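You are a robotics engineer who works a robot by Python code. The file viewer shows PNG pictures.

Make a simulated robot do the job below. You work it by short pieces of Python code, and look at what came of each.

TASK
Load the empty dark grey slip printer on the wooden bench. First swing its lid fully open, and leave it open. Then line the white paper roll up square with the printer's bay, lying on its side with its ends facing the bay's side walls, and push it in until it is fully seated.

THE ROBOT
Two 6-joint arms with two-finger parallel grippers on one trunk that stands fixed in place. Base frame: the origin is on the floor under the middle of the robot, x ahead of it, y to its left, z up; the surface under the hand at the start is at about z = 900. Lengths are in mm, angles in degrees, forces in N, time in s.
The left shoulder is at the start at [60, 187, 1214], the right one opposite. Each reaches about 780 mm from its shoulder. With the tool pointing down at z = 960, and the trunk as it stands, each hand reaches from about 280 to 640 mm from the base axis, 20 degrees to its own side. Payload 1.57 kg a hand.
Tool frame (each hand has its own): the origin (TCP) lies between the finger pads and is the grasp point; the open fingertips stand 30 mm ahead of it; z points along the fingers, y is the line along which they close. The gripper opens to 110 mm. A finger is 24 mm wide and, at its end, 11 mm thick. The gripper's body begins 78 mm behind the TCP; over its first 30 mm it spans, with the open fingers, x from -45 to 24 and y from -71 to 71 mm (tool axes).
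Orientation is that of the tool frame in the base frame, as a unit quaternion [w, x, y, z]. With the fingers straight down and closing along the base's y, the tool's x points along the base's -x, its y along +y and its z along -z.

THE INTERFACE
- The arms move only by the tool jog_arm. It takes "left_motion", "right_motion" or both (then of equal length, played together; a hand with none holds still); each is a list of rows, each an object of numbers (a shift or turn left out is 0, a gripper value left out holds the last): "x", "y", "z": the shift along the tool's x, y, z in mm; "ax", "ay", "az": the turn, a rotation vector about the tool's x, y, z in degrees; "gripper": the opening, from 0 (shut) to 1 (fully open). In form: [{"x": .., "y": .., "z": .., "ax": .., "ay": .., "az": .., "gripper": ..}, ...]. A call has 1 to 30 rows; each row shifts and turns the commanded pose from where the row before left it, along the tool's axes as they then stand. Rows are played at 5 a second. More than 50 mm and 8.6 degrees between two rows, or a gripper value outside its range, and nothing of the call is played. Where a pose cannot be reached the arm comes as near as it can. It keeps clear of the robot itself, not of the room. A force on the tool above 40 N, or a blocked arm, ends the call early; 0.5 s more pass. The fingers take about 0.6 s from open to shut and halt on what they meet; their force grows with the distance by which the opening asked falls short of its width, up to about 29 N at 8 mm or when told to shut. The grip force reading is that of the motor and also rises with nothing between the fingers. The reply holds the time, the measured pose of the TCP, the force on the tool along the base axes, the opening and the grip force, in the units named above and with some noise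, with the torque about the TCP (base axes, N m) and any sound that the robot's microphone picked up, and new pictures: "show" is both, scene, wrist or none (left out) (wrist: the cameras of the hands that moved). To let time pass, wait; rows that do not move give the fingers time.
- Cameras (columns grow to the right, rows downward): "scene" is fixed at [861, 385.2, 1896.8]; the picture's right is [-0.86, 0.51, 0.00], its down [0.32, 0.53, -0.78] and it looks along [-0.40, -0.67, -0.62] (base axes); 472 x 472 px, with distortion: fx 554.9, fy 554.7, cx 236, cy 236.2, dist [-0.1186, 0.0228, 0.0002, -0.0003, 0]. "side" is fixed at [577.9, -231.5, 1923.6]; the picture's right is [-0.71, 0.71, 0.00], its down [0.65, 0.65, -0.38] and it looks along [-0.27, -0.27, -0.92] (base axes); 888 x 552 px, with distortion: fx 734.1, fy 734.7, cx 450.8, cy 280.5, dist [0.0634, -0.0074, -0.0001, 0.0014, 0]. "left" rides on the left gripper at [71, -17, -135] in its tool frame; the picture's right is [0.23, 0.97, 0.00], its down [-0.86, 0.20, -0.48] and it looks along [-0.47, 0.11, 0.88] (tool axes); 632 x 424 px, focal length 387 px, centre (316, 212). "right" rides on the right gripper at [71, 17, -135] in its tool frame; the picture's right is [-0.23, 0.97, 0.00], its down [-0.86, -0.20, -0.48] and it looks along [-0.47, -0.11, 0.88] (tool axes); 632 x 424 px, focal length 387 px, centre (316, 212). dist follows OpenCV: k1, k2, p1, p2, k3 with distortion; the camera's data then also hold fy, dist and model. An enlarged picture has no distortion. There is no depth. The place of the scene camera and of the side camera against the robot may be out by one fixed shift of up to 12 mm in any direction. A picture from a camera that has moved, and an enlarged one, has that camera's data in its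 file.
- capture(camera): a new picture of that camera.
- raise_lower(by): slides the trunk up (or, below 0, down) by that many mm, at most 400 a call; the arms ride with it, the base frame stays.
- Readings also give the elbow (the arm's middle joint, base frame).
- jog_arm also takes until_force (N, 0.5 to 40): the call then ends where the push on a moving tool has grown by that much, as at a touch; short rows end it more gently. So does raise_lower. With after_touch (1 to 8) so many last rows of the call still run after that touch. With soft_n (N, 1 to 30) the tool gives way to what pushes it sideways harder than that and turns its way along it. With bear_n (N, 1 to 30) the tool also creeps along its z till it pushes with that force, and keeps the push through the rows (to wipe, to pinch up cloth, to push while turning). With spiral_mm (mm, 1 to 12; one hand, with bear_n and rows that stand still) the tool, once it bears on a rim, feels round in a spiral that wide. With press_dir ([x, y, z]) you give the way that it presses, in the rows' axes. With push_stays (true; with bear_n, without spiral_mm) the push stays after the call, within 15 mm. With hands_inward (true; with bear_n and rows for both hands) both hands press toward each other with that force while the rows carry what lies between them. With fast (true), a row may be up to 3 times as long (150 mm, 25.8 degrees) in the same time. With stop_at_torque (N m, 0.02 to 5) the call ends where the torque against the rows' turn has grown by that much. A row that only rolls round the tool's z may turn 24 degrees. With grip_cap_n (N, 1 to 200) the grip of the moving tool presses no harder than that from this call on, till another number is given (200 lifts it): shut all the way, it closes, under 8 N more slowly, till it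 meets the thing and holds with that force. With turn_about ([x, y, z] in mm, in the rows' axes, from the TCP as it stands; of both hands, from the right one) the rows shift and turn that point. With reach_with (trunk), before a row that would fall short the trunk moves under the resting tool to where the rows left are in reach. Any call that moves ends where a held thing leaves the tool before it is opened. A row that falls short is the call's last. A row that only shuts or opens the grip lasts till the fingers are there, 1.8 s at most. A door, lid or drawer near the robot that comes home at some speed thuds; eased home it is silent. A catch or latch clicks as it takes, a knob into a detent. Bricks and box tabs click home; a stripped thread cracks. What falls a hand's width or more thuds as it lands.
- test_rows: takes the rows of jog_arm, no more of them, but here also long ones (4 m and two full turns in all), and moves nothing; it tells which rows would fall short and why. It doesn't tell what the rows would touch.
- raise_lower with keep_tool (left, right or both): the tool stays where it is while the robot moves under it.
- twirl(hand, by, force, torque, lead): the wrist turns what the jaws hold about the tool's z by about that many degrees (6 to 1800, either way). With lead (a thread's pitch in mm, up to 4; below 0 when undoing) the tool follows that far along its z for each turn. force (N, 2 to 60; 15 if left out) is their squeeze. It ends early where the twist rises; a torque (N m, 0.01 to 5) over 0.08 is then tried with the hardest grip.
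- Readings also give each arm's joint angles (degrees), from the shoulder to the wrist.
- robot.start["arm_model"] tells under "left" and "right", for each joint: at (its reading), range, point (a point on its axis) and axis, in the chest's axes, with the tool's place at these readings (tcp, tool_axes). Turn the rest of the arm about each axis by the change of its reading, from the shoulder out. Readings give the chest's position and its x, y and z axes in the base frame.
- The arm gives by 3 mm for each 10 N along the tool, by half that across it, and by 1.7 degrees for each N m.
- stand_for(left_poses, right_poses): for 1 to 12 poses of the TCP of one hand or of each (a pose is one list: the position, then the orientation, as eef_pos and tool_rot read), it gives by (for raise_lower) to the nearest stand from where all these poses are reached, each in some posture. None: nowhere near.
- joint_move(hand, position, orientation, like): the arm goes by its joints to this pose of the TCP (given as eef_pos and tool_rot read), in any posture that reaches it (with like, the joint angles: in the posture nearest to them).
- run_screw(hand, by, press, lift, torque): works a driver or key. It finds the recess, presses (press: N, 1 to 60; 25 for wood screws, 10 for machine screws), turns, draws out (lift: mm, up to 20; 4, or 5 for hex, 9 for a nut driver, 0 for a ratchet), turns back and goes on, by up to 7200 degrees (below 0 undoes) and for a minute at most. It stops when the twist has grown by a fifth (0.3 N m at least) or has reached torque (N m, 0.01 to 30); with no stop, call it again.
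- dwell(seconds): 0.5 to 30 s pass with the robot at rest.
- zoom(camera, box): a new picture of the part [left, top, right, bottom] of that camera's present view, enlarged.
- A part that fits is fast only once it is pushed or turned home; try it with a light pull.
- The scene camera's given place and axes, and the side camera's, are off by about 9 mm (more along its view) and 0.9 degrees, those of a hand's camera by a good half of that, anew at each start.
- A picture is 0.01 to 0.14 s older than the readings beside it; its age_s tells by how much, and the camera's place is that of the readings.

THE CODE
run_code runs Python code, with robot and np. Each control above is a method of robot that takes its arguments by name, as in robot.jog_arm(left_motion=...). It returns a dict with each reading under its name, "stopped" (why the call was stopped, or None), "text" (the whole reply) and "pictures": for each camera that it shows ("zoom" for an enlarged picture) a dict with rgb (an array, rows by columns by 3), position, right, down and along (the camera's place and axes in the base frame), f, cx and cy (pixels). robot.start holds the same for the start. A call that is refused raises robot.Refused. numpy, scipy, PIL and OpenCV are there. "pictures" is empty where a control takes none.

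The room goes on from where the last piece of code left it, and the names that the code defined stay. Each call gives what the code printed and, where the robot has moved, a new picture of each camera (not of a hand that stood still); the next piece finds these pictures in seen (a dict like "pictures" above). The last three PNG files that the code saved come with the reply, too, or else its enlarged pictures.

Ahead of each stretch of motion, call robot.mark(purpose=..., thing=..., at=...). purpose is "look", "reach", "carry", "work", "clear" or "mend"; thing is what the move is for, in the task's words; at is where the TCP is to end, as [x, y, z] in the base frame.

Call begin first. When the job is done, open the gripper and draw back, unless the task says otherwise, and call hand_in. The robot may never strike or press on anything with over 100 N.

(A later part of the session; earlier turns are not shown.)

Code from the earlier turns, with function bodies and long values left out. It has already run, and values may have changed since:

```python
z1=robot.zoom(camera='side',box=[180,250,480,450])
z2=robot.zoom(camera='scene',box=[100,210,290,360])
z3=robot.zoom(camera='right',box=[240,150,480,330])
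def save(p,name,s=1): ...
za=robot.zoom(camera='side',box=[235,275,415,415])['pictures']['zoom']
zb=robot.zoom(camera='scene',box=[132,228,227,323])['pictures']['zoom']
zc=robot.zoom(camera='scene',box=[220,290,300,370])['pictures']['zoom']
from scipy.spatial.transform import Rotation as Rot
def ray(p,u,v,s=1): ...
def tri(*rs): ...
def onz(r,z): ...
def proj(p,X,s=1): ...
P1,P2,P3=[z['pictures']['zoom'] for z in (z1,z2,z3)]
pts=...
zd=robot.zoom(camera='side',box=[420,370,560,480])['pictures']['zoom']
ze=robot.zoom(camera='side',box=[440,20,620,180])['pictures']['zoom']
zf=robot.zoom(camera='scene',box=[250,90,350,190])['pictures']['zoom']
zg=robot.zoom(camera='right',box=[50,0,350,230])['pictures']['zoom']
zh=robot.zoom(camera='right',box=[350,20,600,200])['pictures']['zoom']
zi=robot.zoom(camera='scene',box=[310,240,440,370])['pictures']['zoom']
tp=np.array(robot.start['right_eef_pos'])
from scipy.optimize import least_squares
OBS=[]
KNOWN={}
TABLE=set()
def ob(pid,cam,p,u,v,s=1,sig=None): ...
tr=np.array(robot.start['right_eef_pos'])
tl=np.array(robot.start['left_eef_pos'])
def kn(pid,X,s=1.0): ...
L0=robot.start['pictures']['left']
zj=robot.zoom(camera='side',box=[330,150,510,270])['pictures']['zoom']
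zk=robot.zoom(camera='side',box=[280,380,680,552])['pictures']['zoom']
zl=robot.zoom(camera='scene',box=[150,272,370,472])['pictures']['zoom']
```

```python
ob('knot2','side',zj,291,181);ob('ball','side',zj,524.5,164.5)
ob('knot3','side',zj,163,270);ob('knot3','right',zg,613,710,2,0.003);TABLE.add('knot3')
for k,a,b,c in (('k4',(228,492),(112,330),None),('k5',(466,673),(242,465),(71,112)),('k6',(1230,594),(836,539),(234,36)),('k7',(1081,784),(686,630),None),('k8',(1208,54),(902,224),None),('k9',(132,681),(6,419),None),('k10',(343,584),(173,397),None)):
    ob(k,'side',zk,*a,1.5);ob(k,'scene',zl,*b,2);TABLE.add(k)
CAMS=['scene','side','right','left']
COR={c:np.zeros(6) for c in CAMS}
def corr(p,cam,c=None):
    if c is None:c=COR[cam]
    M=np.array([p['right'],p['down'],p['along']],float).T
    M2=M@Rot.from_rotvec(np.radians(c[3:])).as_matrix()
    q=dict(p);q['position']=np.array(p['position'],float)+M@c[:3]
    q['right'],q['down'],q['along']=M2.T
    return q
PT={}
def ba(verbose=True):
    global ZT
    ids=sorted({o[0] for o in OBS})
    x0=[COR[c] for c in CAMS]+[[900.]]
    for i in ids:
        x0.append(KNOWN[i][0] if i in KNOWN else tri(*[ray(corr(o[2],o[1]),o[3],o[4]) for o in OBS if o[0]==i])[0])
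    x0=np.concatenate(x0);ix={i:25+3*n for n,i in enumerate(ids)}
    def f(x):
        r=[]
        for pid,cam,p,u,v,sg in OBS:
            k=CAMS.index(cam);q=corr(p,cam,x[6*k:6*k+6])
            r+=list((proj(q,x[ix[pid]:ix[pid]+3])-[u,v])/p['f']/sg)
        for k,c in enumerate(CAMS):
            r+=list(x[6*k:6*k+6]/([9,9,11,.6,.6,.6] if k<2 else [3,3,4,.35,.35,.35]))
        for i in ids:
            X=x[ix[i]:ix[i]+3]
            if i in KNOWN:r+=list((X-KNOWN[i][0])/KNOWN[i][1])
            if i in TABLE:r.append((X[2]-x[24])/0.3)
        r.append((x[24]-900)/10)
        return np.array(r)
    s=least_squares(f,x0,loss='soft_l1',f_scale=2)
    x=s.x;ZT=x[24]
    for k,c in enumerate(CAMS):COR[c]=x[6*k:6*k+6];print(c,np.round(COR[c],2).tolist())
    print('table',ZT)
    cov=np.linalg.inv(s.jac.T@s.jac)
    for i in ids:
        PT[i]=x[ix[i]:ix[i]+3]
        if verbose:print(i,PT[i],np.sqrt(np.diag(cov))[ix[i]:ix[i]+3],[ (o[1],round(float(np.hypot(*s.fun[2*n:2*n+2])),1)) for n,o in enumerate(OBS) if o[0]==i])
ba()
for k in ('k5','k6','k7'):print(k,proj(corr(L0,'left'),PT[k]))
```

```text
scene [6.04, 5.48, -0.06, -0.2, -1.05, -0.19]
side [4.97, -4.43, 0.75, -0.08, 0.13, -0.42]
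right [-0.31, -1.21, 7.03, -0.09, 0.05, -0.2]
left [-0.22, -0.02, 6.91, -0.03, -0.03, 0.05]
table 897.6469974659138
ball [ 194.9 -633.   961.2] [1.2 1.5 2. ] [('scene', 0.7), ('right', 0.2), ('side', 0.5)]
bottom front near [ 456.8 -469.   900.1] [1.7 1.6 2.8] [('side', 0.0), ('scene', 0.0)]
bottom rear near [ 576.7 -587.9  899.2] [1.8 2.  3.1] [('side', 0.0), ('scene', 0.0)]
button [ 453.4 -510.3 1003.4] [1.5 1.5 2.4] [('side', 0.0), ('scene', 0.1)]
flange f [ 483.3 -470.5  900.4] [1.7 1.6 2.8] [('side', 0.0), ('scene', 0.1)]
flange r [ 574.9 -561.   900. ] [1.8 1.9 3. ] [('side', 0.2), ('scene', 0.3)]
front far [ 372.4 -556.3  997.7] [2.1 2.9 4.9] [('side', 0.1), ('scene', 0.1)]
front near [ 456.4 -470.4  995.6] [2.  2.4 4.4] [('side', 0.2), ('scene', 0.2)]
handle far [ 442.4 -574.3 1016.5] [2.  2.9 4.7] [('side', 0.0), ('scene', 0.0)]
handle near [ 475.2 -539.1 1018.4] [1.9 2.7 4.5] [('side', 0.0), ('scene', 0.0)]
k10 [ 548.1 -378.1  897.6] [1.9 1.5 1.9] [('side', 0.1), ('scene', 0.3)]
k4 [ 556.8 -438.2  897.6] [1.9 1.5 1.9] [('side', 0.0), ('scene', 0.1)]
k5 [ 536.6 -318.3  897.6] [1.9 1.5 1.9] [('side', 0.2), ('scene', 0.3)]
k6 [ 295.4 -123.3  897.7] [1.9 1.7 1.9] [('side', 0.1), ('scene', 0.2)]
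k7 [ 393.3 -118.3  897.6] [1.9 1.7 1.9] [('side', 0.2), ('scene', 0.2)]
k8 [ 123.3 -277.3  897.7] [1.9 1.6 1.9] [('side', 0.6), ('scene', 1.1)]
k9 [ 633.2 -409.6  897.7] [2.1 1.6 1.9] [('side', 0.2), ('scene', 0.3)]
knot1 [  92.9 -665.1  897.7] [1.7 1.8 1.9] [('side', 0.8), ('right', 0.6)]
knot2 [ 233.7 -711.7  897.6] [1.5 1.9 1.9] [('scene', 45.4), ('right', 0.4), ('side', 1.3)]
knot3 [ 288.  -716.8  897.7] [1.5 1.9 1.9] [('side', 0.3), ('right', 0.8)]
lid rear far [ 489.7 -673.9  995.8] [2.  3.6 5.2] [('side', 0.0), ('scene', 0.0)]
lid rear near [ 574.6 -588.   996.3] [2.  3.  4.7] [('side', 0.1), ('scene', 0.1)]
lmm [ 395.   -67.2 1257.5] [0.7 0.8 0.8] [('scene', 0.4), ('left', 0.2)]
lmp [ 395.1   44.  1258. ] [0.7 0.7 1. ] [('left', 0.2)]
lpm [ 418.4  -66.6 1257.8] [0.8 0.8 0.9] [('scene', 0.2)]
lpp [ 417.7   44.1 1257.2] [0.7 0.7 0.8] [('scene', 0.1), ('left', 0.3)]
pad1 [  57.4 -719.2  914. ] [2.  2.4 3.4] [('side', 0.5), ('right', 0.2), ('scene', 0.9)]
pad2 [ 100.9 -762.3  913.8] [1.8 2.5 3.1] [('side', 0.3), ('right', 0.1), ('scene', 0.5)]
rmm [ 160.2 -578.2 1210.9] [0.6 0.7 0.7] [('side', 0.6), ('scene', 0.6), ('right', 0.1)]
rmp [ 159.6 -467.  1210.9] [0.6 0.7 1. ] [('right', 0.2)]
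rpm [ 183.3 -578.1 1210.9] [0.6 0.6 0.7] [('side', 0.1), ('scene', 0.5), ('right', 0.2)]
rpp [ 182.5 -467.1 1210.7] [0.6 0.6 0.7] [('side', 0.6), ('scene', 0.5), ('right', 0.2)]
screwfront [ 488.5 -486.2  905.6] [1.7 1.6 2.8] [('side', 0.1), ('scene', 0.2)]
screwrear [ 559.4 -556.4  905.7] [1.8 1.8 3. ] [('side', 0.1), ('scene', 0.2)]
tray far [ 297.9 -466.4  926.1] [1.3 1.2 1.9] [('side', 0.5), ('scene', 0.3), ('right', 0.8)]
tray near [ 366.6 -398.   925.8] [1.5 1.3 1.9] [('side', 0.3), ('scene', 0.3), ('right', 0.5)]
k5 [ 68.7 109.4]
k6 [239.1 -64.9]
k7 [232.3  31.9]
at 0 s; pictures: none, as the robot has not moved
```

```python
OBS[:]=[(('knot3',)+o[1:] if (o[0]=='knot2' and o[1]=='scene') else o) for o in OBS]
ob('k5','left',L0,71,112,1,0.003);ob('k7','left',L0,234,36,1,0.003)
def Rq(q):return Rot.from_quat([q[1],q[2],q[3],q[0]]).as_matrix()
def qR(R):q=Rot.from_matrix(R).as_quat();return [float(q[3]),float(q[0]),float(q[1]),float(q[2])]
FING={}
for n,dx,dy in (('mm',1,-1),('mp',1,1),('pm',-1,-1),('pp',-1,1)):
    FING['r'+n]=(tr,Rq(robot.start['right_tool_rot']),dx,dy,55);FING['l'+n]=(tl,Rq(robot.start['left_tool_rot']),dx,dy,55)
def ba(verbose=True):
    global ZT
    ids=sorted({o[0] for o in OBS})
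    x0=[COR[c] for c in CAMS]+[[900.,12,0,30]]
    for i in ids:
        x0.append(KNOWN[i][0] if i in KNOWN else tri(*[ray(corr(o[2],o[1]),o[3],o[4]) for o in OBS if o[0]==i])[0])
    x0=np.concatenate(x0);ix={i:28+3*n for n,i in enumerate(ids)}
    def f(x):
        r=[]
        for pid,cam,p,u,v,sg in OBS:
            k=CAMS.index(cam);q=corr(p,cam,x[6*k:6*k+6])
            r+=list((proj(q,x[ix[pid]:ix[pid]+3])-[u,v])/p['f']/sg)
        for k,c in enumerate(CAMS):
            r+=list(x[6*k:6*k+6]/([9,9,11,.6,.6,.6] if k<2 else [3,3,4,.35,.35,.35]))
        for i in ids:
            X=x[ix[i]:ix[i]+3]
            if i in FING:
                t,R,dx,dy,w=FING[i];r+=list((X-t-R@[dx*x[25],dy*(w+x[26]),x[27]])/0.7)
            elif i in KNOWN:r+=list((X-KNOWN[i][0])/KNOWN[i][1])
            if i in TABLE:r.append((X[2]-x[24])/0.3)
        r+=list((x[24:28]-[900,12,0,30])/[10,1,1.5,2])
        return np.array(r)
    s=least_squares(f,x0,loss='soft_l1',f_scale=2)
    x=s.x;ZT=x[24]
    for k,c in enumerate(CAMS):COR[c]=x[6*k:6*k+6];print(c,np.round(COR[c],2).tolist())
    print('table',x[24:28])
    cov=np.linalg.inv(s.jac.T@s.jac)
    for i in ids:
        PT[i]=x[ix[i]:ix[i]+3]
        if verbose is True or (verbose and i in verbose):print(i,PT[i],np.sqrt(np.diag(cov))[ix[i]:ix[i]+3],[ (o[1],round(float(np.hypot(*s.fun[2*n:2*n+2])),1)) for n,o in enumerate(OBS) if o[0]==i])
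ba(list(pts)+['k5','k7','knot3','tray near','tray far'])
zm=robot.zoom(camera='scene',box=[30,0,300,270])['pictures']['zoom']
zn=robot.zoom(camera='side',box=[0,0,560,500])['pictures']['zoom']
zo=robot.zoom(camera='scene',box=[150,232,230,312])['pictures']['zoom']
save(zm,'a.png',2);save(zn,'b.png',1.5);save(zo,'c.png',2)
```

```text
scene [5.51, -0.65, -7.05, -0.45, -1.08, -0.07]
side [2.47, -3.11, -6.16, -0.04, 0.22, -0.29]
right [-0.21, -0.58, 4.28, -0.15, -0.0, -0.05]
left [0.3, 1.04, 3.86, 0.03, -0.11, 0.02]
table [898.8  11.5   1.1  28.8]
bottom front near [ 459.  -469.2  900.3] [1.4 1.5 3.2] [('side', 0.1), ('scene', 0.1)]
bottom rear near [ 579.3 -589.2  899.1] [1.5 1.9 3.5] [('side', 0.1), ('scene', 0.2)]
button [ 455.6 -510.6 1004.5] [1.2 1.4 2.9] [('side', 0.1), ('scene', 0.2)]
flange f [ 485.7 -470.8  900.7] [1.4 1.5 3.2] [('side', 0.0), ('scene', 0.0)]
flange r [ 577.6 -562.1  900.1] [1.5 1.8 3.4] [('side', 0.1), ('scene', 0.1)]
front far [ 373.9 -557.   998.1] [2.  2.9 5.2] [('side', 0.1), ('scene', 0.1)]
front near [ 458.7 -470.5  996.8] [1.8 2.3 4.7] [('side', 0.1), ('scene', 0.2)]
handle far [ 444.3 -575.1 1017.3] [1.8 2.9 5. ] [('side', 0.0), ('scene', 0.0)]
handle near [ 477.4 -539.6 1019.5] [1.7 2.7 4.8] [('side', 0.0), ('scene', 0.0)]
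k5 [ 539.6 -317.7  898.8] [1.5 1.3 2.5] [('side', 0.1), ('scene', 0.3), ('left', 0.3)]
k7 [ 396.2 -116.4  898.8] [1.4 1.3 2.5] [('side', 0.1), ('scene', 0.3), ('left', 0.3)]
knot3 [ 288.7 -717.6  898.8] [1.3 1.8 2.5] [('scene', 0.4), ('side', 0.2), ('right', 0.6)]
lid rear far [ 491.5 -675.7  995.9] [1.8 3.6 5.5] [('side', 0.0), ('scene', 0.1)]
lid rear near [ 577.2 -589.1  997.4] [1.7 2.9 5. ] [('side', 0.1), ('scene', 0.1)]
screwfront [ 490.9 -486.6  905.9] [1.4 1.5 3.2] [('side', 0.1), ('scene', 0.1)]
screwrear [ 562.  -557.4  905.8] [1.4 1.7 3.4] [('side', 0.1), ('scene', 0.1)]
tray far [ 299.1 -466.3  926. ] [1.1 1.1 2.5] [('side', 0.3), ('scene', 0.6), ('right', 0.8)]
tray near [ 368.5 -397.6  926. ] [1.2 1.1 2.5] [('side', 0.4), ('scene', 0.1), ('right', 0.5)]
at 0 s; pictures: a.png, b.png, c.png
```

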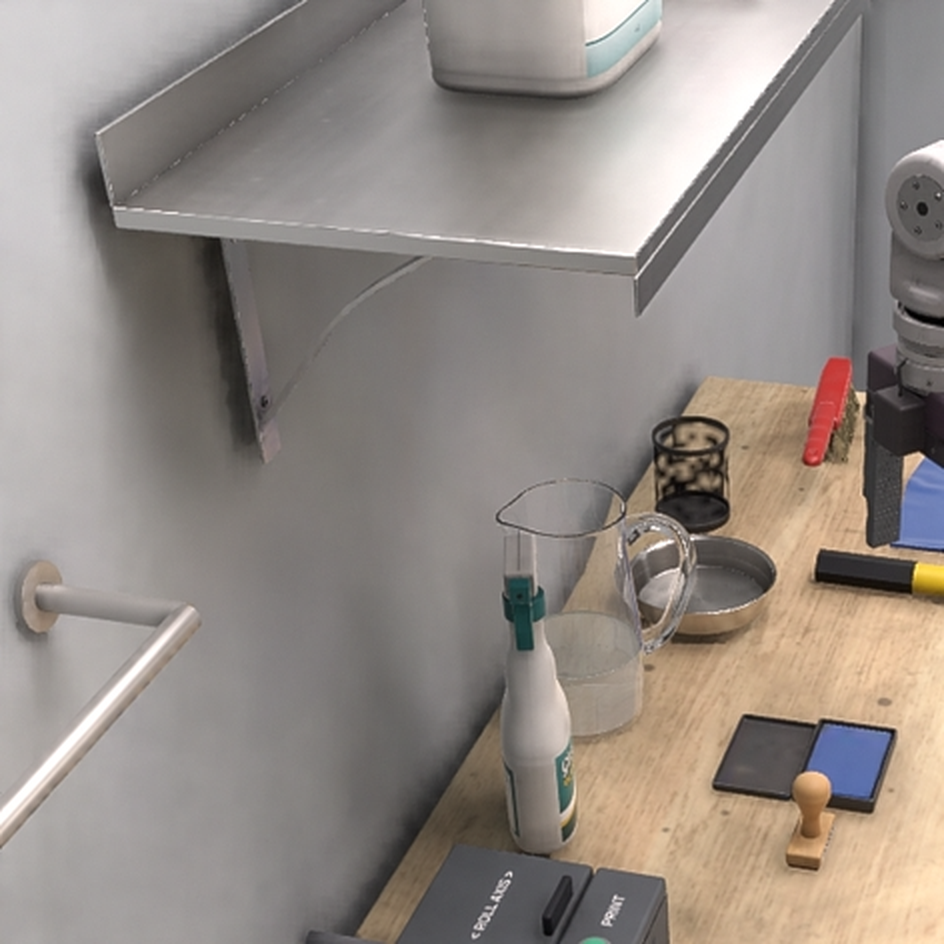

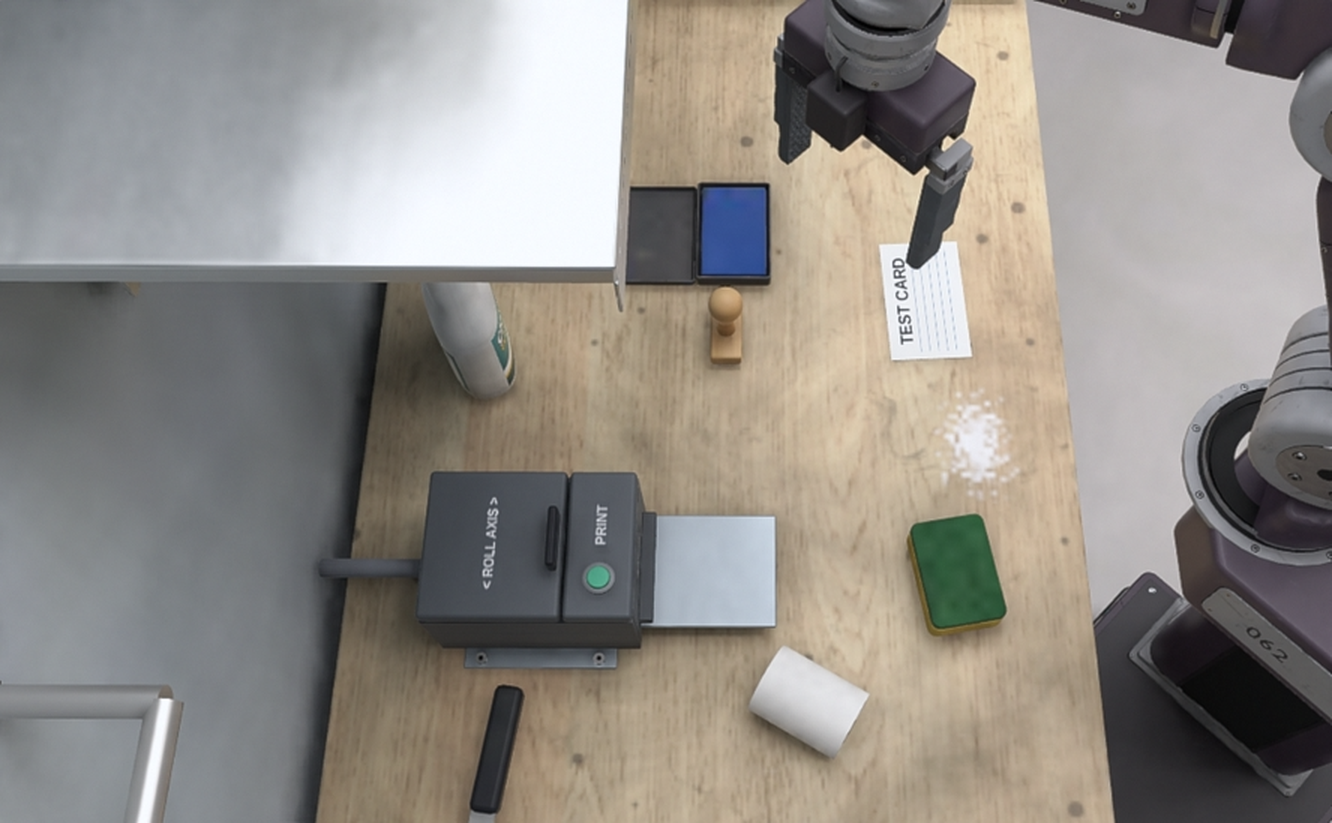

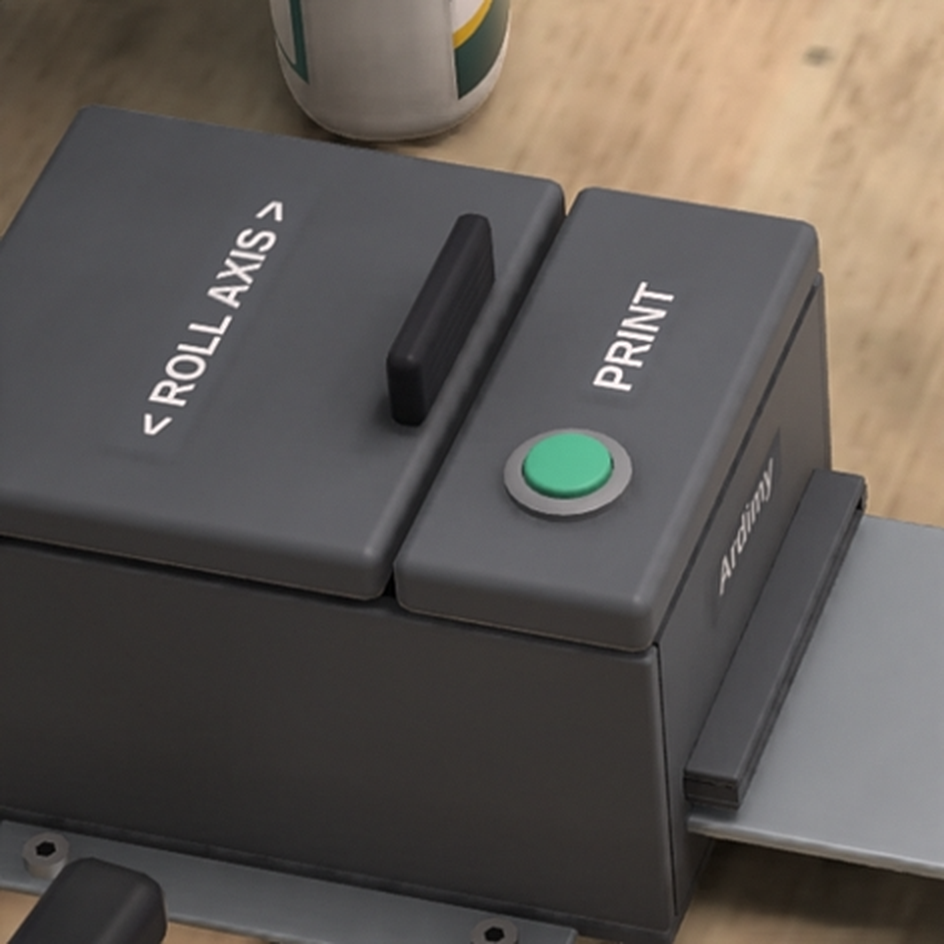

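```python
U=np.array([1,-1,0])/2**.5;V=np.array([1,1,0])/2**.5;Z=np.array([0,0,1.])
B=np.array([U,V,Z])
def uv(X):return B@X
def xy(u,v,z):return B.T@np.array([u,v,z],float)
def cr(cam,p,u,v,s=1):return ray(corr(p,cam),u,v,s)
def onp(r,n,c):
    o,d=r;return o+d*(c-o@n)/(d@n)
for k in list(pts)+['tray near','tray far']:print(k,uv(PT[k]))
for k,a,b in (('shelf corner',(616,267),(636,259)),('shelf lip',(621,311),(638,316)),('rail',(168,700),(186,615)),('bottle base',(487,370),(543,828))):
    X,e=tri(cr('side',zn,*a,1.5),cr('scene',zm,*b,2));print(k,uv(X),e)
print('wall shelf',uv(onz(cr('scene',zm,114,208,2),1455)))
print('bench back',uv(onz(cr('side',zn,360,450,1.5),899)))
print('shoulders',uv([60,-187,1214]),uv([60,187,1214]),uv(tr),uv(tl))
vs=uv(PT['bottom front near'])[1]
for k,a in (('lid rear bottom',(72,466)),('body rear top',(72,476)),('lid front bottom',(503,538)),('body front top',(734,592)),('front piece rear bottom',(513,548)),('front bot',(742,836))):
    print(k,uv(onp(cr('scene',zb,*a,2),V,vs)))
vh=uv(PT['handle near'])[1]+1
for k,a in (('h tl',(387,356)),('h tr',(416,362)),('h bl',(392,418)),('h br',(420,425))):
    print(k,uv(onp(cr('scene',zo,*a,2),V,vh)))
for a in ((358,110),(616,258),(510,454),(251,300)):print(onz(cr('side',zd,*a),929),uv(onz(cr('side',zd,*a),929)))
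X,e=tri(cr('side',zd,564,356),cr('scene',zc,596,588,2));print('core',X,e)
```

```text
button [ 683.2  -38.9 1004.5]
screwrear [791.5   3.2 905.8]
screwfront [691.2   3.  905.9]
flange r [805.9  11.  900.1]
flange f [676.3  10.5 900.7]
handle near [ 719.1  -43.9 1019.5]
handle far [ 720.8  -92.5 1017.3]
lid rear near [824.6  -8.4 997.4]
lid rear far [ 825.4 -130.2  995.9]
front near [657.   -8.3 996.8]
front far [ 658.2 -129.4  998.1]
bottom front near [656.4  -7.2 900.3]
bottom rear near [826.2  -7.  899.1]
tray near [541.7 -20.6 926. ]
tray far [ 541.3 -118.3  926. ]
shelf corner [ 618.5   -1.5 1528.6] [0.1, 0.1]
shelf lip [ 618.7    0.4 1498.5] [0.5, 0.5]
rail [ 838.1  131.  1360.9] [1.2, 1.2]
bottle base [ 809.4 -269.6  907.1] [0.4, 0.4]
wall shelf [1034.1 -178.3 1455. ]
bench back [ 920.1 -191.4  899. ]
shoulders [ 174.7  -89.8 1214. ] [ -89.8  174.7 1214. ] [ 490.9 -248.3 1240.7] [ 295.4  279.4 1287.6]
lid rear bottom [825.3  -7.2 987. ]
body rear top [825.7  -7.2 983.5]
lid front bottom [712.9  -7.2 989.2]
body front top [654.6  -7.2 985.2]
front piece rear bottom [710.5  -7.2 986.5]
front bot [656.5  -7.2 900.3]
h tl [ 722.4  -42.9 1020.8]
h tr [ 716.1  -42.9 1020.5]
h bl [ 722.6  -42.9 1003.7]
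h br [ 716.5  -42.9 1003.1]
[ 376.1 -379.8  929. ] [534.5  -2.6 929. ]
[ 355.5 -301.6  929. ] [464.6  38.1 929. ]
[ 414.  -285.7  929. ] [494.8  90.7 929. ]
[ 434.1 -363.5  929. ] [564.   49.9 929. ]
core [ 385.2 -293.4  930.3] [0.1, 0.1]
at 0 s; pictures: none, as the robot has not moved
```

```python
from scipy.spatial.transform import Slerp
def Rlid(th):
    t=np.radians(th);z=np.sin(t)*U-np.cos(t)*Z;y=V;return np.array([np.cross(y,z),y,z]).T
def rows_from(p,R,poses):
    rows=[]
    for q in poses:
        p2,R2=q[0],q[1]
        d=R.T@(p2-p);a=np.degrees(Rot.from_matrix(R.T@R2).as_rotvec())
        r=dict(x=d[0],y=d[1],z=d[2],ax=a[0],ay=a[1],az=a[2])
        if len(q)>2 and q[2] is not None:r['gripper']=q[2]
        rows.append({k:float(v) for k,v in r.items()});p,R=p2,R2
    return rows
def seg(p,R,p2,R2,n,g0=None,g1=None,ease=True):
    sl=Slerp([0,1],Rot.from_matrix([R,R2]));out=[]
    for i in range(1,n+1):
        s=i/n
        if ease:s=0.4*s+0.6*(3*s*s-2*s**3)
        s=min(s,1.0)
        out.append((p+(p2-p)*s,sl(s).as_matrix(),None if g1 is None else g0+(g1-g0)*s))
    return out
LAST=robot.start
def cur():return np.array(LAST['right_eef_pos'],float),Rq(LAST['right_tool_rot'])
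def rep(r):
    global LAST
    LAST=r;p,R=cur()
    print('t',r['t'],'stopped',r['stopped'],'uvz',uv(p),'F',uv(r['right_force']),'M',np.round(uv(r['right_moment']),2).tolist(),'w',r['right_gripper_width'],'ff',r['right_finger_force'])
    print(' axes(uvz) x',np.round(B@R[:,0],3).tolist(),'y',np.round(B@R[:,1],3).tolist(),'z',np.round(B@R[:,2],3).tolist(),'J',r['right_joint angles'],'chest',r['chest position'])
    for l in r['text'].splitlines():
        if not l.startswith(('left_','right_','t:','trunk','chest')):print('  >',l)
HIN=np.array([825.,986.]);P0=np.array([719.5,1014.]);VC=-68.7
PIV=np.array([6,0,22.])
def lidpose(phi,th):
    f=np.radians(phi);d=P0-HIN
    q=HIN+[d[0]*np.cos(f)+d[1]*np.sin(f),-d[0]*np.sin(f)+d[1]*np.cos(f)]
    R=Rlid(th);return xy(q[0],VC,q[1])-R@PIV,R
for phi in range(0,111,10):
    for th in np.arange(0,60,.5):
        p,R=lidpose(phi,th);w=p-243*R[:,2]
        if np.linalg.norm(w-[60,-187,1214])<532:print(phi,th,uv(p),uv(w));break
def thf(phi):return np.interp(phi,[0,30,60,90,110],[14,16,24,37,46])
pg,Rg=lidpose(0,14);pre=pg-45*Rg[:,2]
p,R=cur()
print(robot.test_rows(right_motion=rows_from(p,R,seg(p,R,pre,Rg,10)+[(pg,Rg)]+[lidpose(f,thf(f)) for f in range(10,111,10)]))['text'])
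```

```text
0 5.5 [ 723.4  -68.7 1036.5] [ 700.1  -68.7 1278.4]
10 7.0 [ 729.2  -68.7 1054.5] [ 699.6  -68.7 1295.7]
20 10.0 [ 737.5  -68.7 1071.1] [ 695.3  -68.7 1310.4]
30 13.0 [ 748.5  -68.7 1085.8] [ 693.9  -68.7 1322.6]
40 16.5 [ 761.7  -68.7 1098.1] [ 692.7  -68.7 1331.1]
50 20.5 [ 776.6  -68.7 1107.5] [ 691.5  -68.7 1335.1]
60 24.5 [ 792.8  -68.7 1113.9] [ 692.1  -68.7 1335. ]
70 29.0 [ 809.8  -68.7 1116.9] [ 692.   -68.7 1329.4]
80 33.0 [ 827.3  -68.7 1116.5] [ 695.   -68.7 1320.3]
90 37.5 [ 844.4  -68.7 1112.6] [ 696.4  -68.7 1305.4]
100 41.5 [ 860.8  -68.7 1105.5] [ 699.8  -68.7 1287.5]
110 45.5 [ 875.9  -68.7 1095.3] [ 702.6  -68.7 1265.6]
every row is in reach
at 0 s; pictures: scene, side
```

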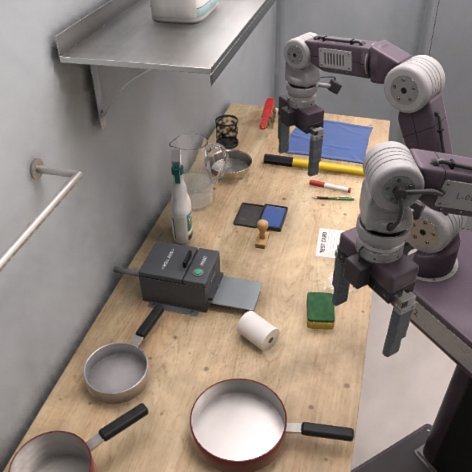

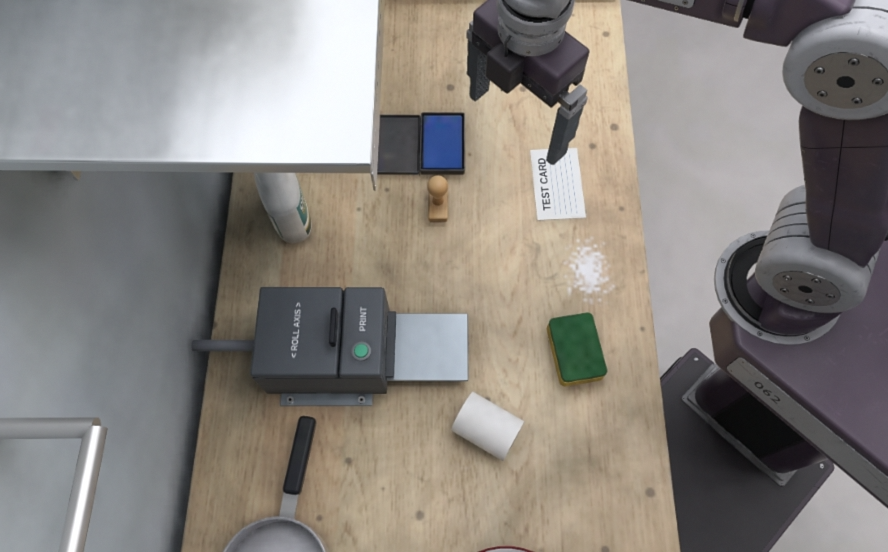

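```python
pre=pg-35*Rg[:,2]
robot.mark(purpose='reach',thing="printer's lid",at=pg.tolist())
p,R=cur()
r=robot.jog_arm(right_motion=rows_from(p,R,seg(p,R,pre,Rg,10,1.0,0.68)));rep(r)
CMD=(pre,Rg);print(uv(pre))
ya=robot.zoom(camera='right',box=[190,130,470,320])['pictures']['zoom']
yb=robot.zoom(camera='scene',box=[132,205,232,305])['pictures']['zoom']
yc=robot.zoom(camera='side',box=[235,260,415,400])['pictures']['zoom']
save(ya,'a.png',2);save(yb,'b.png',2);save(yc,'c.png',1.5)
```

```text
t 3.5 stopped None uvz [ 709.9  -68.5 1071.3] F [-0.4  0.1 -0.8] M [0.01, -0.01, 0.0] w 74.0 ff 0.0
 axes(uvz) x [-0.97, -0.002, -0.241] y [-0.003, 1.0, 0.003] z [0.241, 0.004, -0.97] J [42.4, 47.2, 0.0, 67.4, -0.7, 51.4, 2.9] chest [1.7, -1.5, 1214.2]
  > right joints allow a turn about the tool's z of: [170.0, -170.0]
[ 711.5  -68.7 1070.8]
at 4 s; pictures: scene, right, side, a.png, b.png, c.png
```

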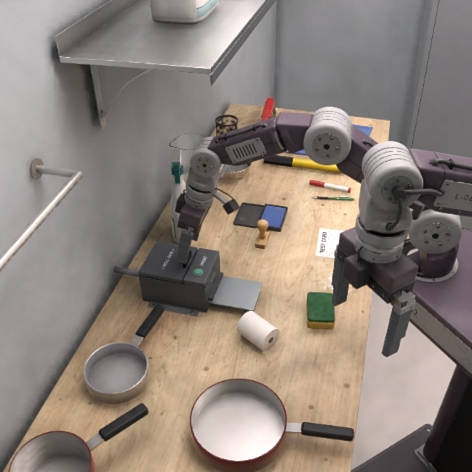

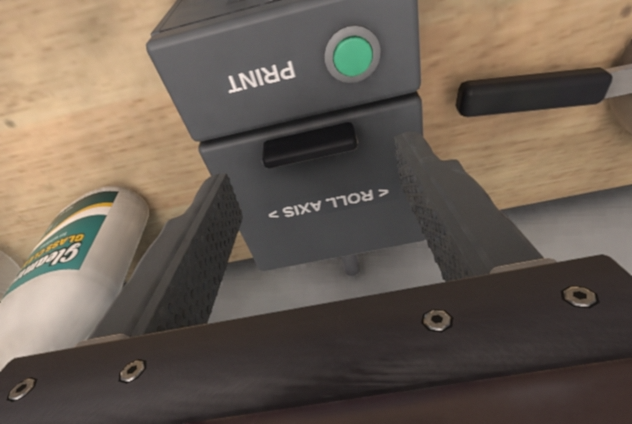

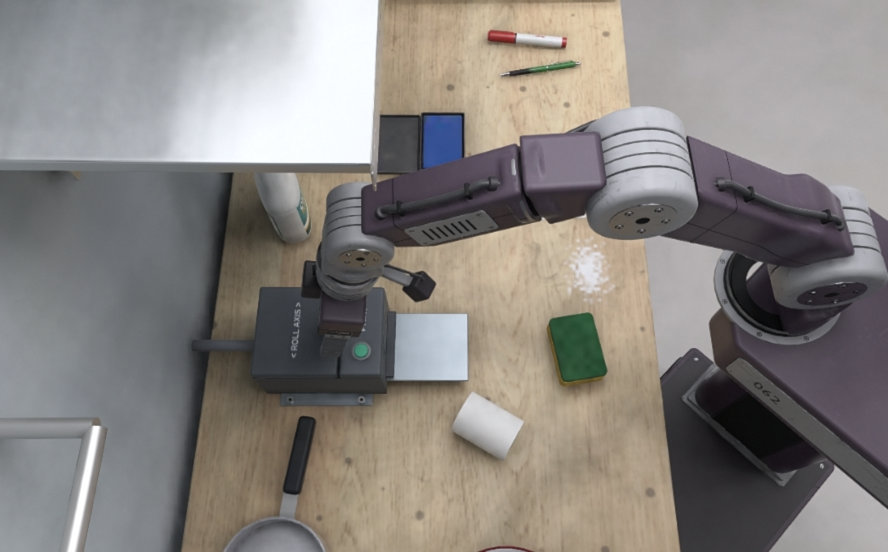

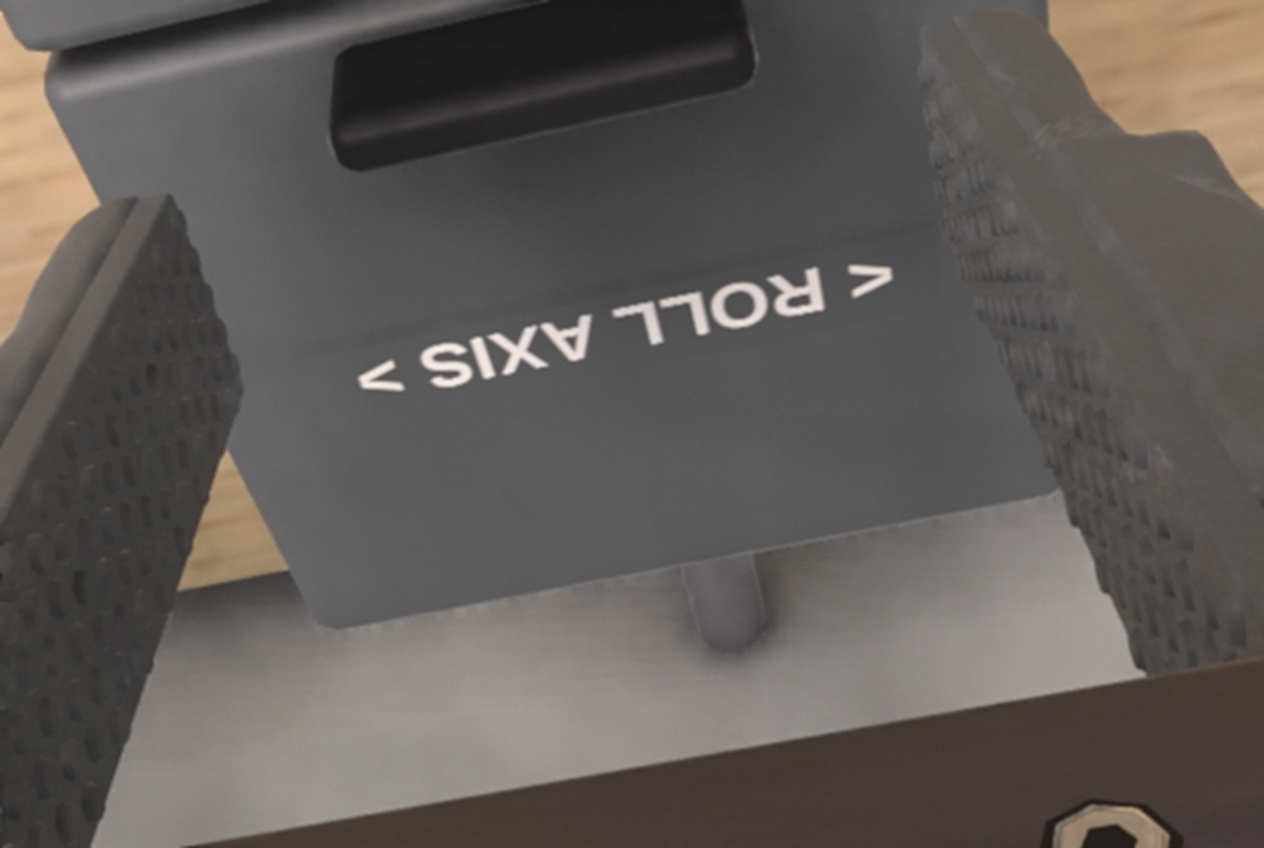

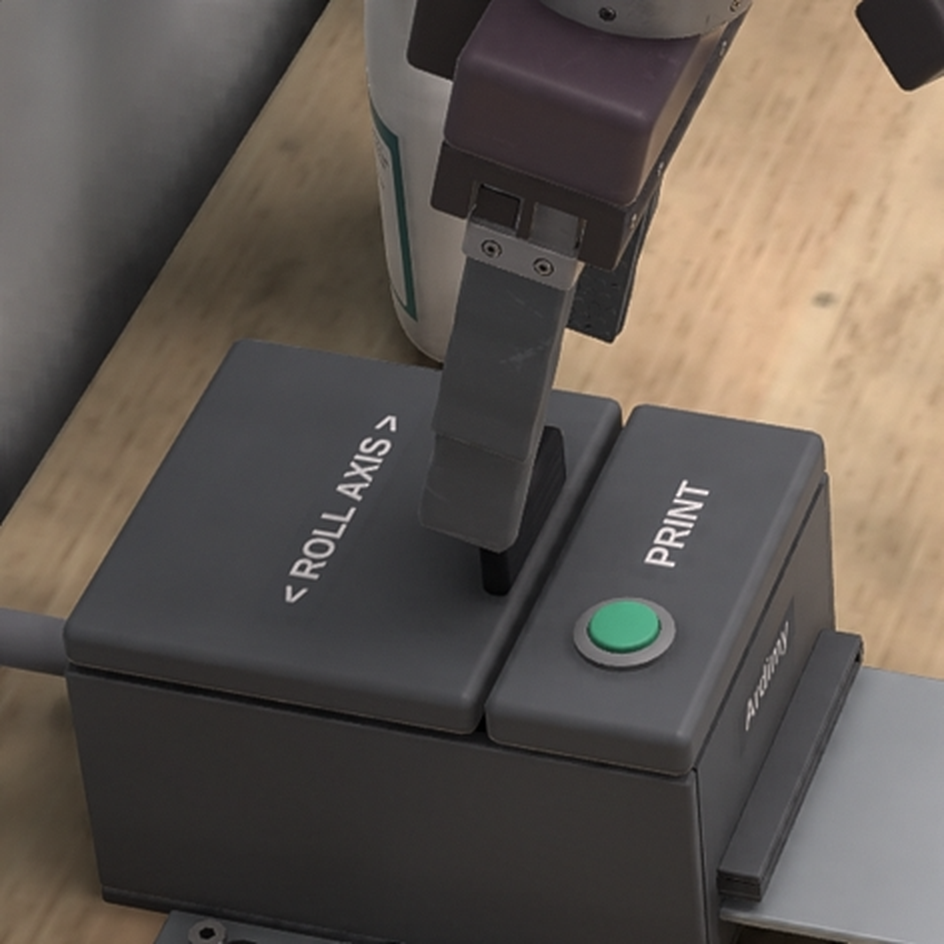

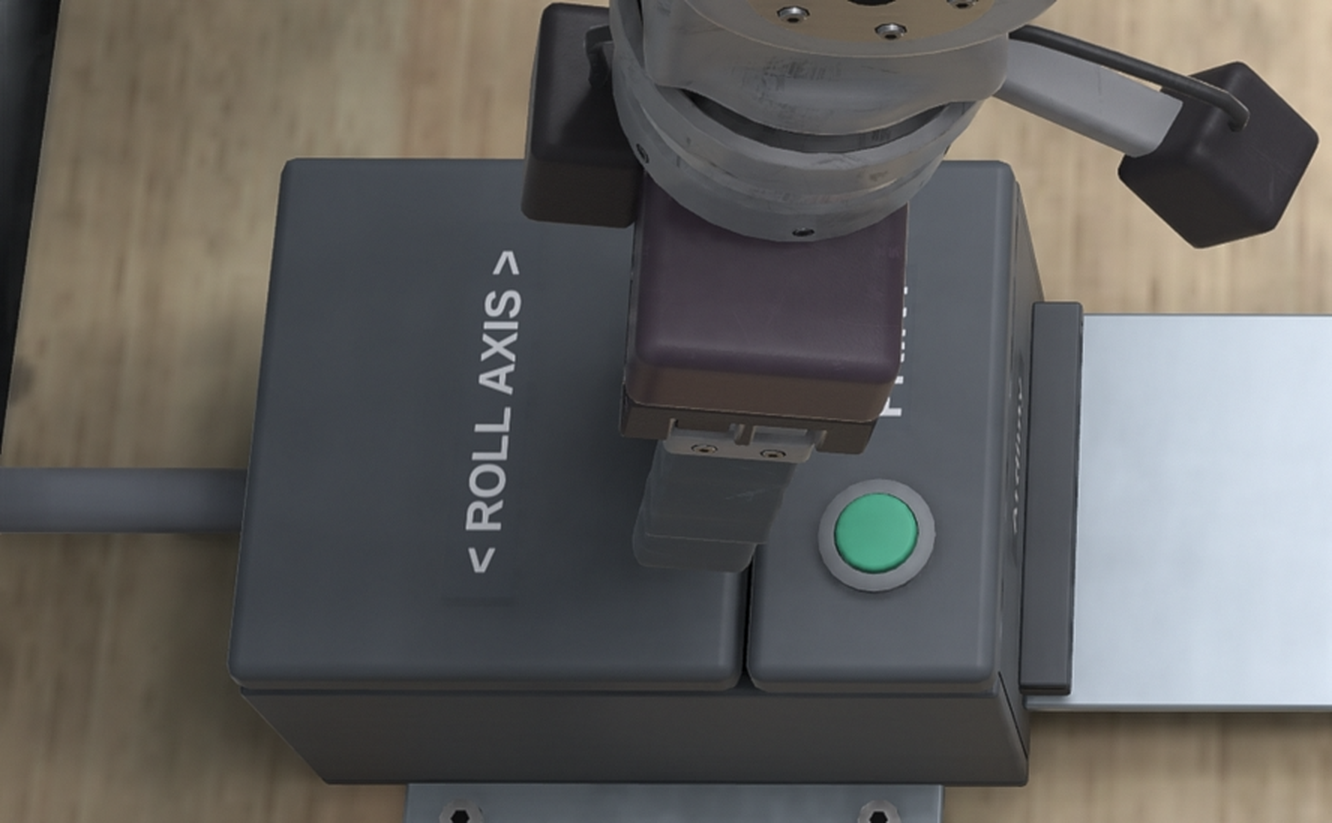

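```python
R1=seen['right']
ob('button','right',R1,353,56.5)
ob('arrN','side',za,480,486,1.5);ob('arrN','scene',zb,305,405,2);ob('arrN','right',ya,892,273,2)
ob('arrF','side',za,508,163,1.5);ob('arrF','scene',zb,416,209,2);ob('arrF','right',ya,359,382,2)
p,R=cur()
def fing(n,dx,dy):
    p,R=cur();w=LAST['right_gripper_width']/2
    FING[n]=(p,R,dx,dy,w);kn(n,p+R@[12*dx,w*dy,30])
fing('f1a',1,-1);ob('f1a','right',ya,170,194,2);ob('f1a','scene',yb,612,343,2)
fing('f1b',-1,-1);ob('f1b','right',ya,243,392,2)
fing('f1c',1,1);ob('f1c','right',ya,922,27,2)
ba(['button','arrN','arrF','f1a','f1b','f1c'])
for k in list(pts)+['arrN','arrF']:print(k,uv(PT[k]))
for k,a,b,c in(('hn',(707,400),(520,342),(748,66)),('hf',(715,196),(578,223),(345,150))):
    X,e=tri(cr('side',za,*a,1.5),cr('scene',zb,*b,2),cr('right',ya,*c,2));print(k,uv(X),e)
X,e=tri(cr('side',P1,66,262),cr('right',ya,735,635,2));print('wall',uv(X),e)
```

```text
scene [6.64, 1.28, -3.55, -0.35, -1.11, -0.05]
side [2.57, -4.1, -3.33, -0.06, 0.24, -0.27]
right [-0.31, -0.65, 5.56, -0.1, -0.0, -0.05]
left [0.56, 1.24, 4.43, 0.15, -0.23, 0.03]
table [899.1  11.5   0.9  29. ]
arrF [ 468.7 -621.3  999.6] [0.6 1.1 2. ] [('side', 0.6), ('scene', 0.6), ('right', 0.3)]
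arrN [ 523.1 -567.1  999.5] [0.7 0.8 1.9] [('side', 0.3), ('scene', 0.3), ('right', 0.3)]
button [ 454.3 -510.6 1004. ] [0.6 0.6 2. ] [('side', 0.7), ('scene', 0.5), ('right', 0.4)]
f1a [ 424.  -574.1 1040. ] [0.4 0.6 1.6] [('right', 0.0), ('scene', 0.6)]
f1b [ 440.  -590.  1045.9] [0.5 0.6 1.6] [('right', 0.2)]
f1c [ 477.6 -520.  1040.5] [0.6 0.5 1.7] [('right', 0.3)]
button [ 682.3  -39.9 1004. ]
screwrear [790.6   2.3 906.3]
screwfront [690.6   2.1 906.3]
flange r [805.    9.9 900.6]
flange f [675.7   9.6 901.1]
handle near [ 718.5  -44.8 1019.5]
handle far [ 720.1  -93.2 1017.4]
lid rear near [823.7  -9.5 997.4]
lid rear far [ 824.3 -130.7  996.4]
front near [656.5  -9.3 996.8]
front far [ 657.6 -130.   998.4]
bottom front near [655.9  -8.1 900.7]
bottom rear near [825.2  -7.9 899.7]
arrN [770.9 -31.1 999.5]
arrF [ 770.7 -107.9  999.6]
hn [ 719.   -45.6 1018.9] [0.7, 0.2, 0.9]
hf [ 720.1  -93.2 1017.4] [0.1, 0.1, 0.1]
wall [928.5 -69.  931.9] [0.7, 0.7]
at 4 s; pictures: none, as the robot has not moved
```

```python
P0=np.array([719.3,1013.2]);VC=-69.5;HIN=np.array([823.,988.])
pg,Rg=lidpose(0,14)
p,R=cur()
r=robot.jog_arm(right_motion=rows_from(p,R,seg(p,R,pg,Rg,4,0.68,0.60)),until_force=6);rep(r);print(uv(pg))
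if not r['stopped']:
    r=robot.jog_arm(right_motion=[{'gripper':0}],grip_cap_n=18);rep(r)
ya=robot.zoom(camera='right',box=[190,110,470,300])['pictures']['zoom']
yb=robot.zoom(camera='scene',box=[132,215,232,315])['pictures']['zoom']
save(ya,'a.png',2);save(yb,'b.png',2)
```

```text
t 5.4 stopped None uvz [ 719.6  -69.4 1035.7] F [0.3 0.4 0.1] M [0.0, 0.0, 0.0] w 67.2 ff 0.1
 axes(uvz) x [-0.972, -0.003, -0.236] y [-0.002, 1.0, -0.006] z [0.236, -0.005, -0.972] J [42.3, 52.6, 0.0, 65.2, -1.4, 48.4, 3.4] chest [2.0, -1.7, 1214.2]
  > right joints allow a turn about the tool's z of: [170.0, -170.0]
[ 719.8  -69.5 1036. ]
t 6.6 stopped None uvz [ 719.7  -69.7 1035.8] F [-0.2 -1.6  0.3] M [0.44, 0.06, 0.23] w 50.1 ff 17.4
 axes(uvz) x [-0.971, -0.0, -0.238] y [0.001, 1.0, -0.004] z [0.238, -0.005, -0.971] J [42.3, 52.5, 0.0, 65.2, -1.3, 48.4, 3.3] chest [1.4, -2.0, 1214.2]
  > right joints allow a turn about the tool's z of: [170.0, -170.0]
at 7 s; pictures: scene, right, side, a.png, b.png
```

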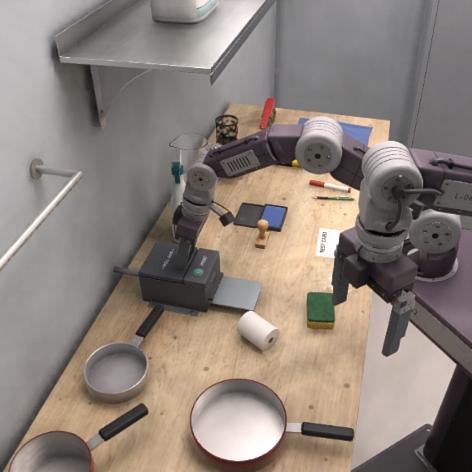

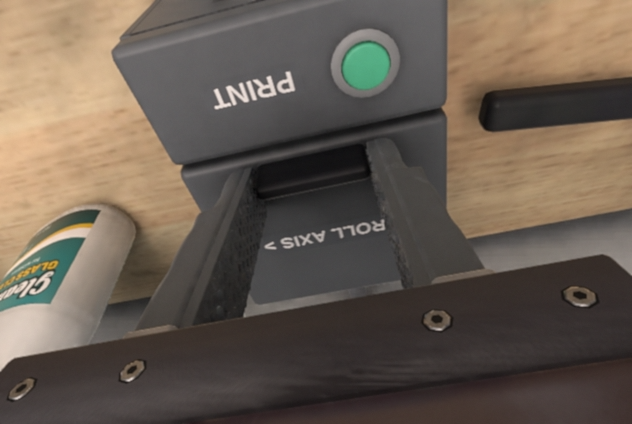

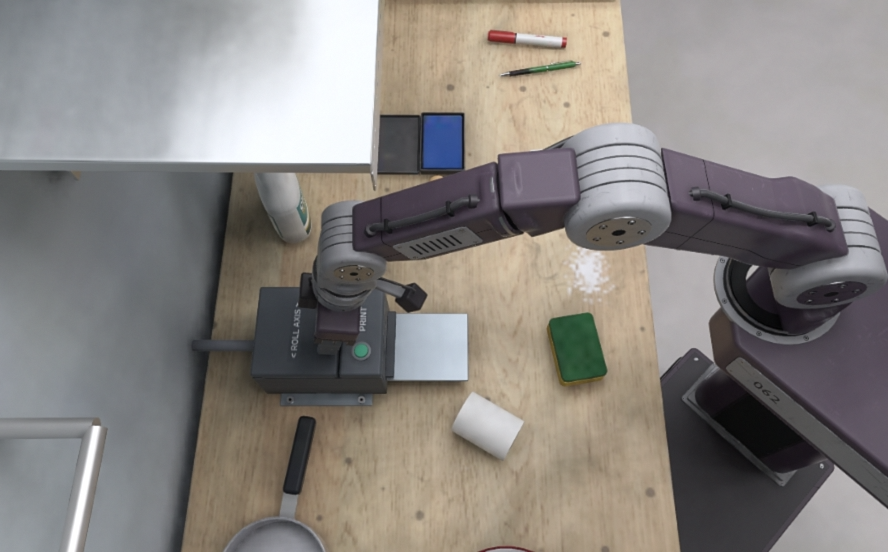

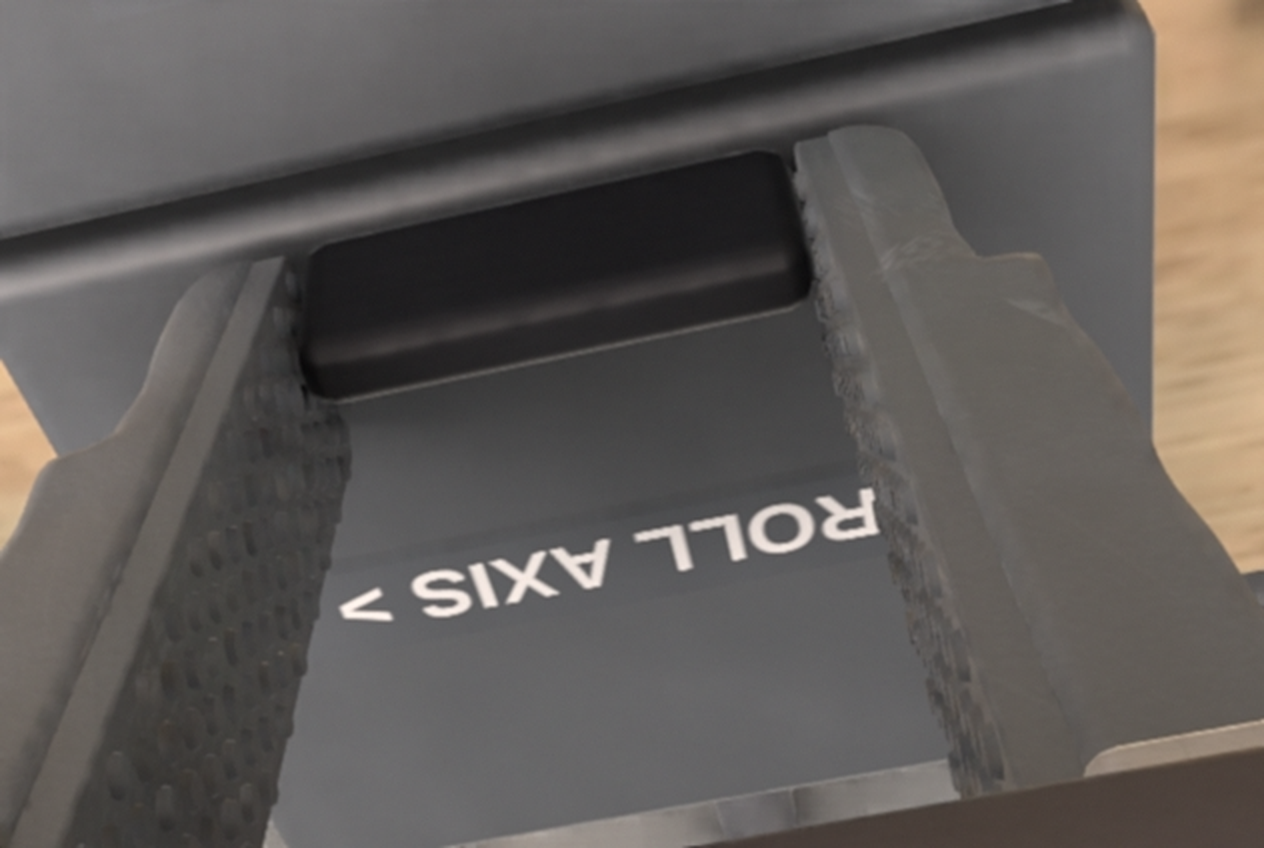

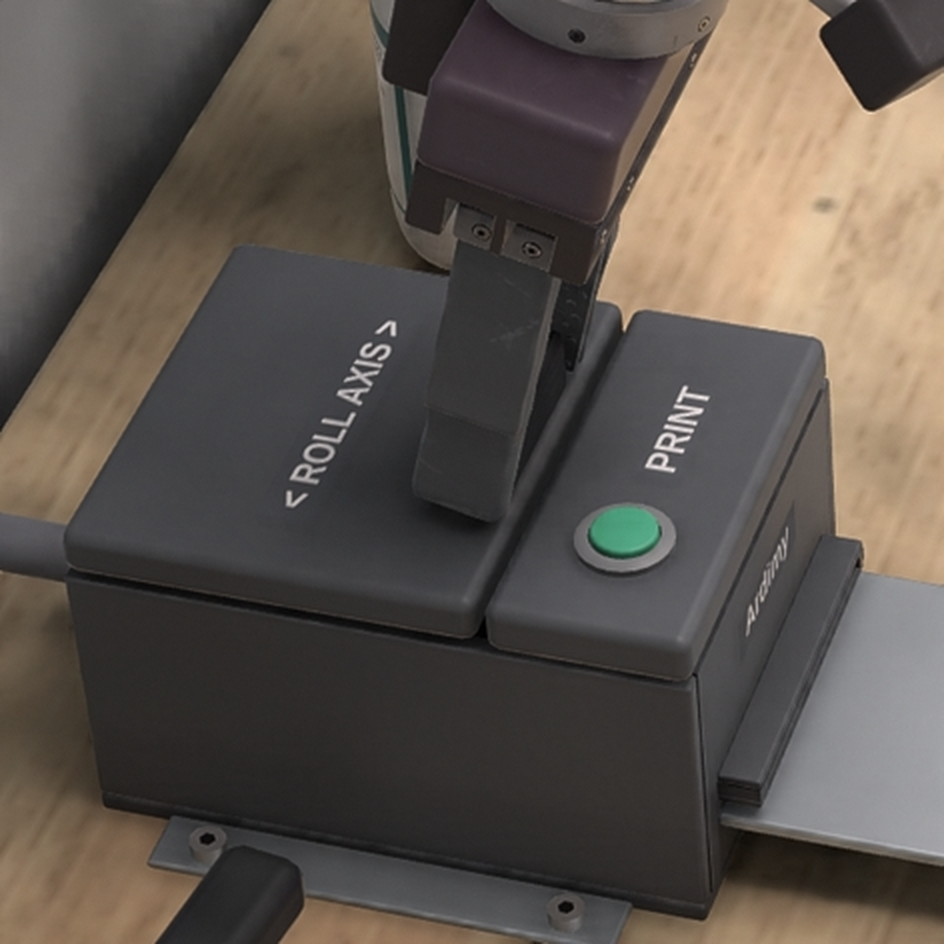

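```python
def thf(phi):return np.interp(phi,[0,30,60,90,110],[14,15.5,24.5,37,45.5])
robot.mark(purpose='work',thing="printer's lid",at=lidpose(95,thf(95))[0].tolist())
poses=[lidpose(f,thf(f)) for f in [1.5,4,7,11,15,19,23,27,31,34,36]]
r=robot.jog_arm(right_motion=rows_from(pg,Rg,poses),until_force=16);rep(r);print(uv(poses[-1][0]))
def look(b1=[190,60,470,300],b2=[122,205,232,315],b3=[225,250,415,400]):
    global ya,yb,yc
    ya=robot.zoom(camera='right',box=b1)['pictures']['zoom']
    yb=robot.zoom(camera='scene',box=b2)['pictures']['zoom']
    yc=robot.zoom(camera='side',box=b3)['pictures']['zoom']
    save(ya,'a.png',2);save(yb,'b.png',2);save(yc,'c.png',1.5)
look()
```

```text
t 9.8 stopped None uvz [ 751.   -69.5 1094. ] F [-4.9 -3.3  3. ] M [0.03, 0.3, -0.02] w 49.9 ff 17.7
 axes(uvz) x [-0.959, -0.001, -0.285] y [-0.001, 1.0, 0.0] z [0.285, 0.0, -0.959] J [42.5, 55.0, 0.0, 47.5, -0.9, 61.0, 2.7] chest [0.1, -1.4, 1213.4]
  > right joints allow a turn about the tool's z of: [170.0, -170.0]
[ 753.1  -69.5 1092.1]
at 10 s; pictures: scene, right, side, a.png, b.png, c.png
```

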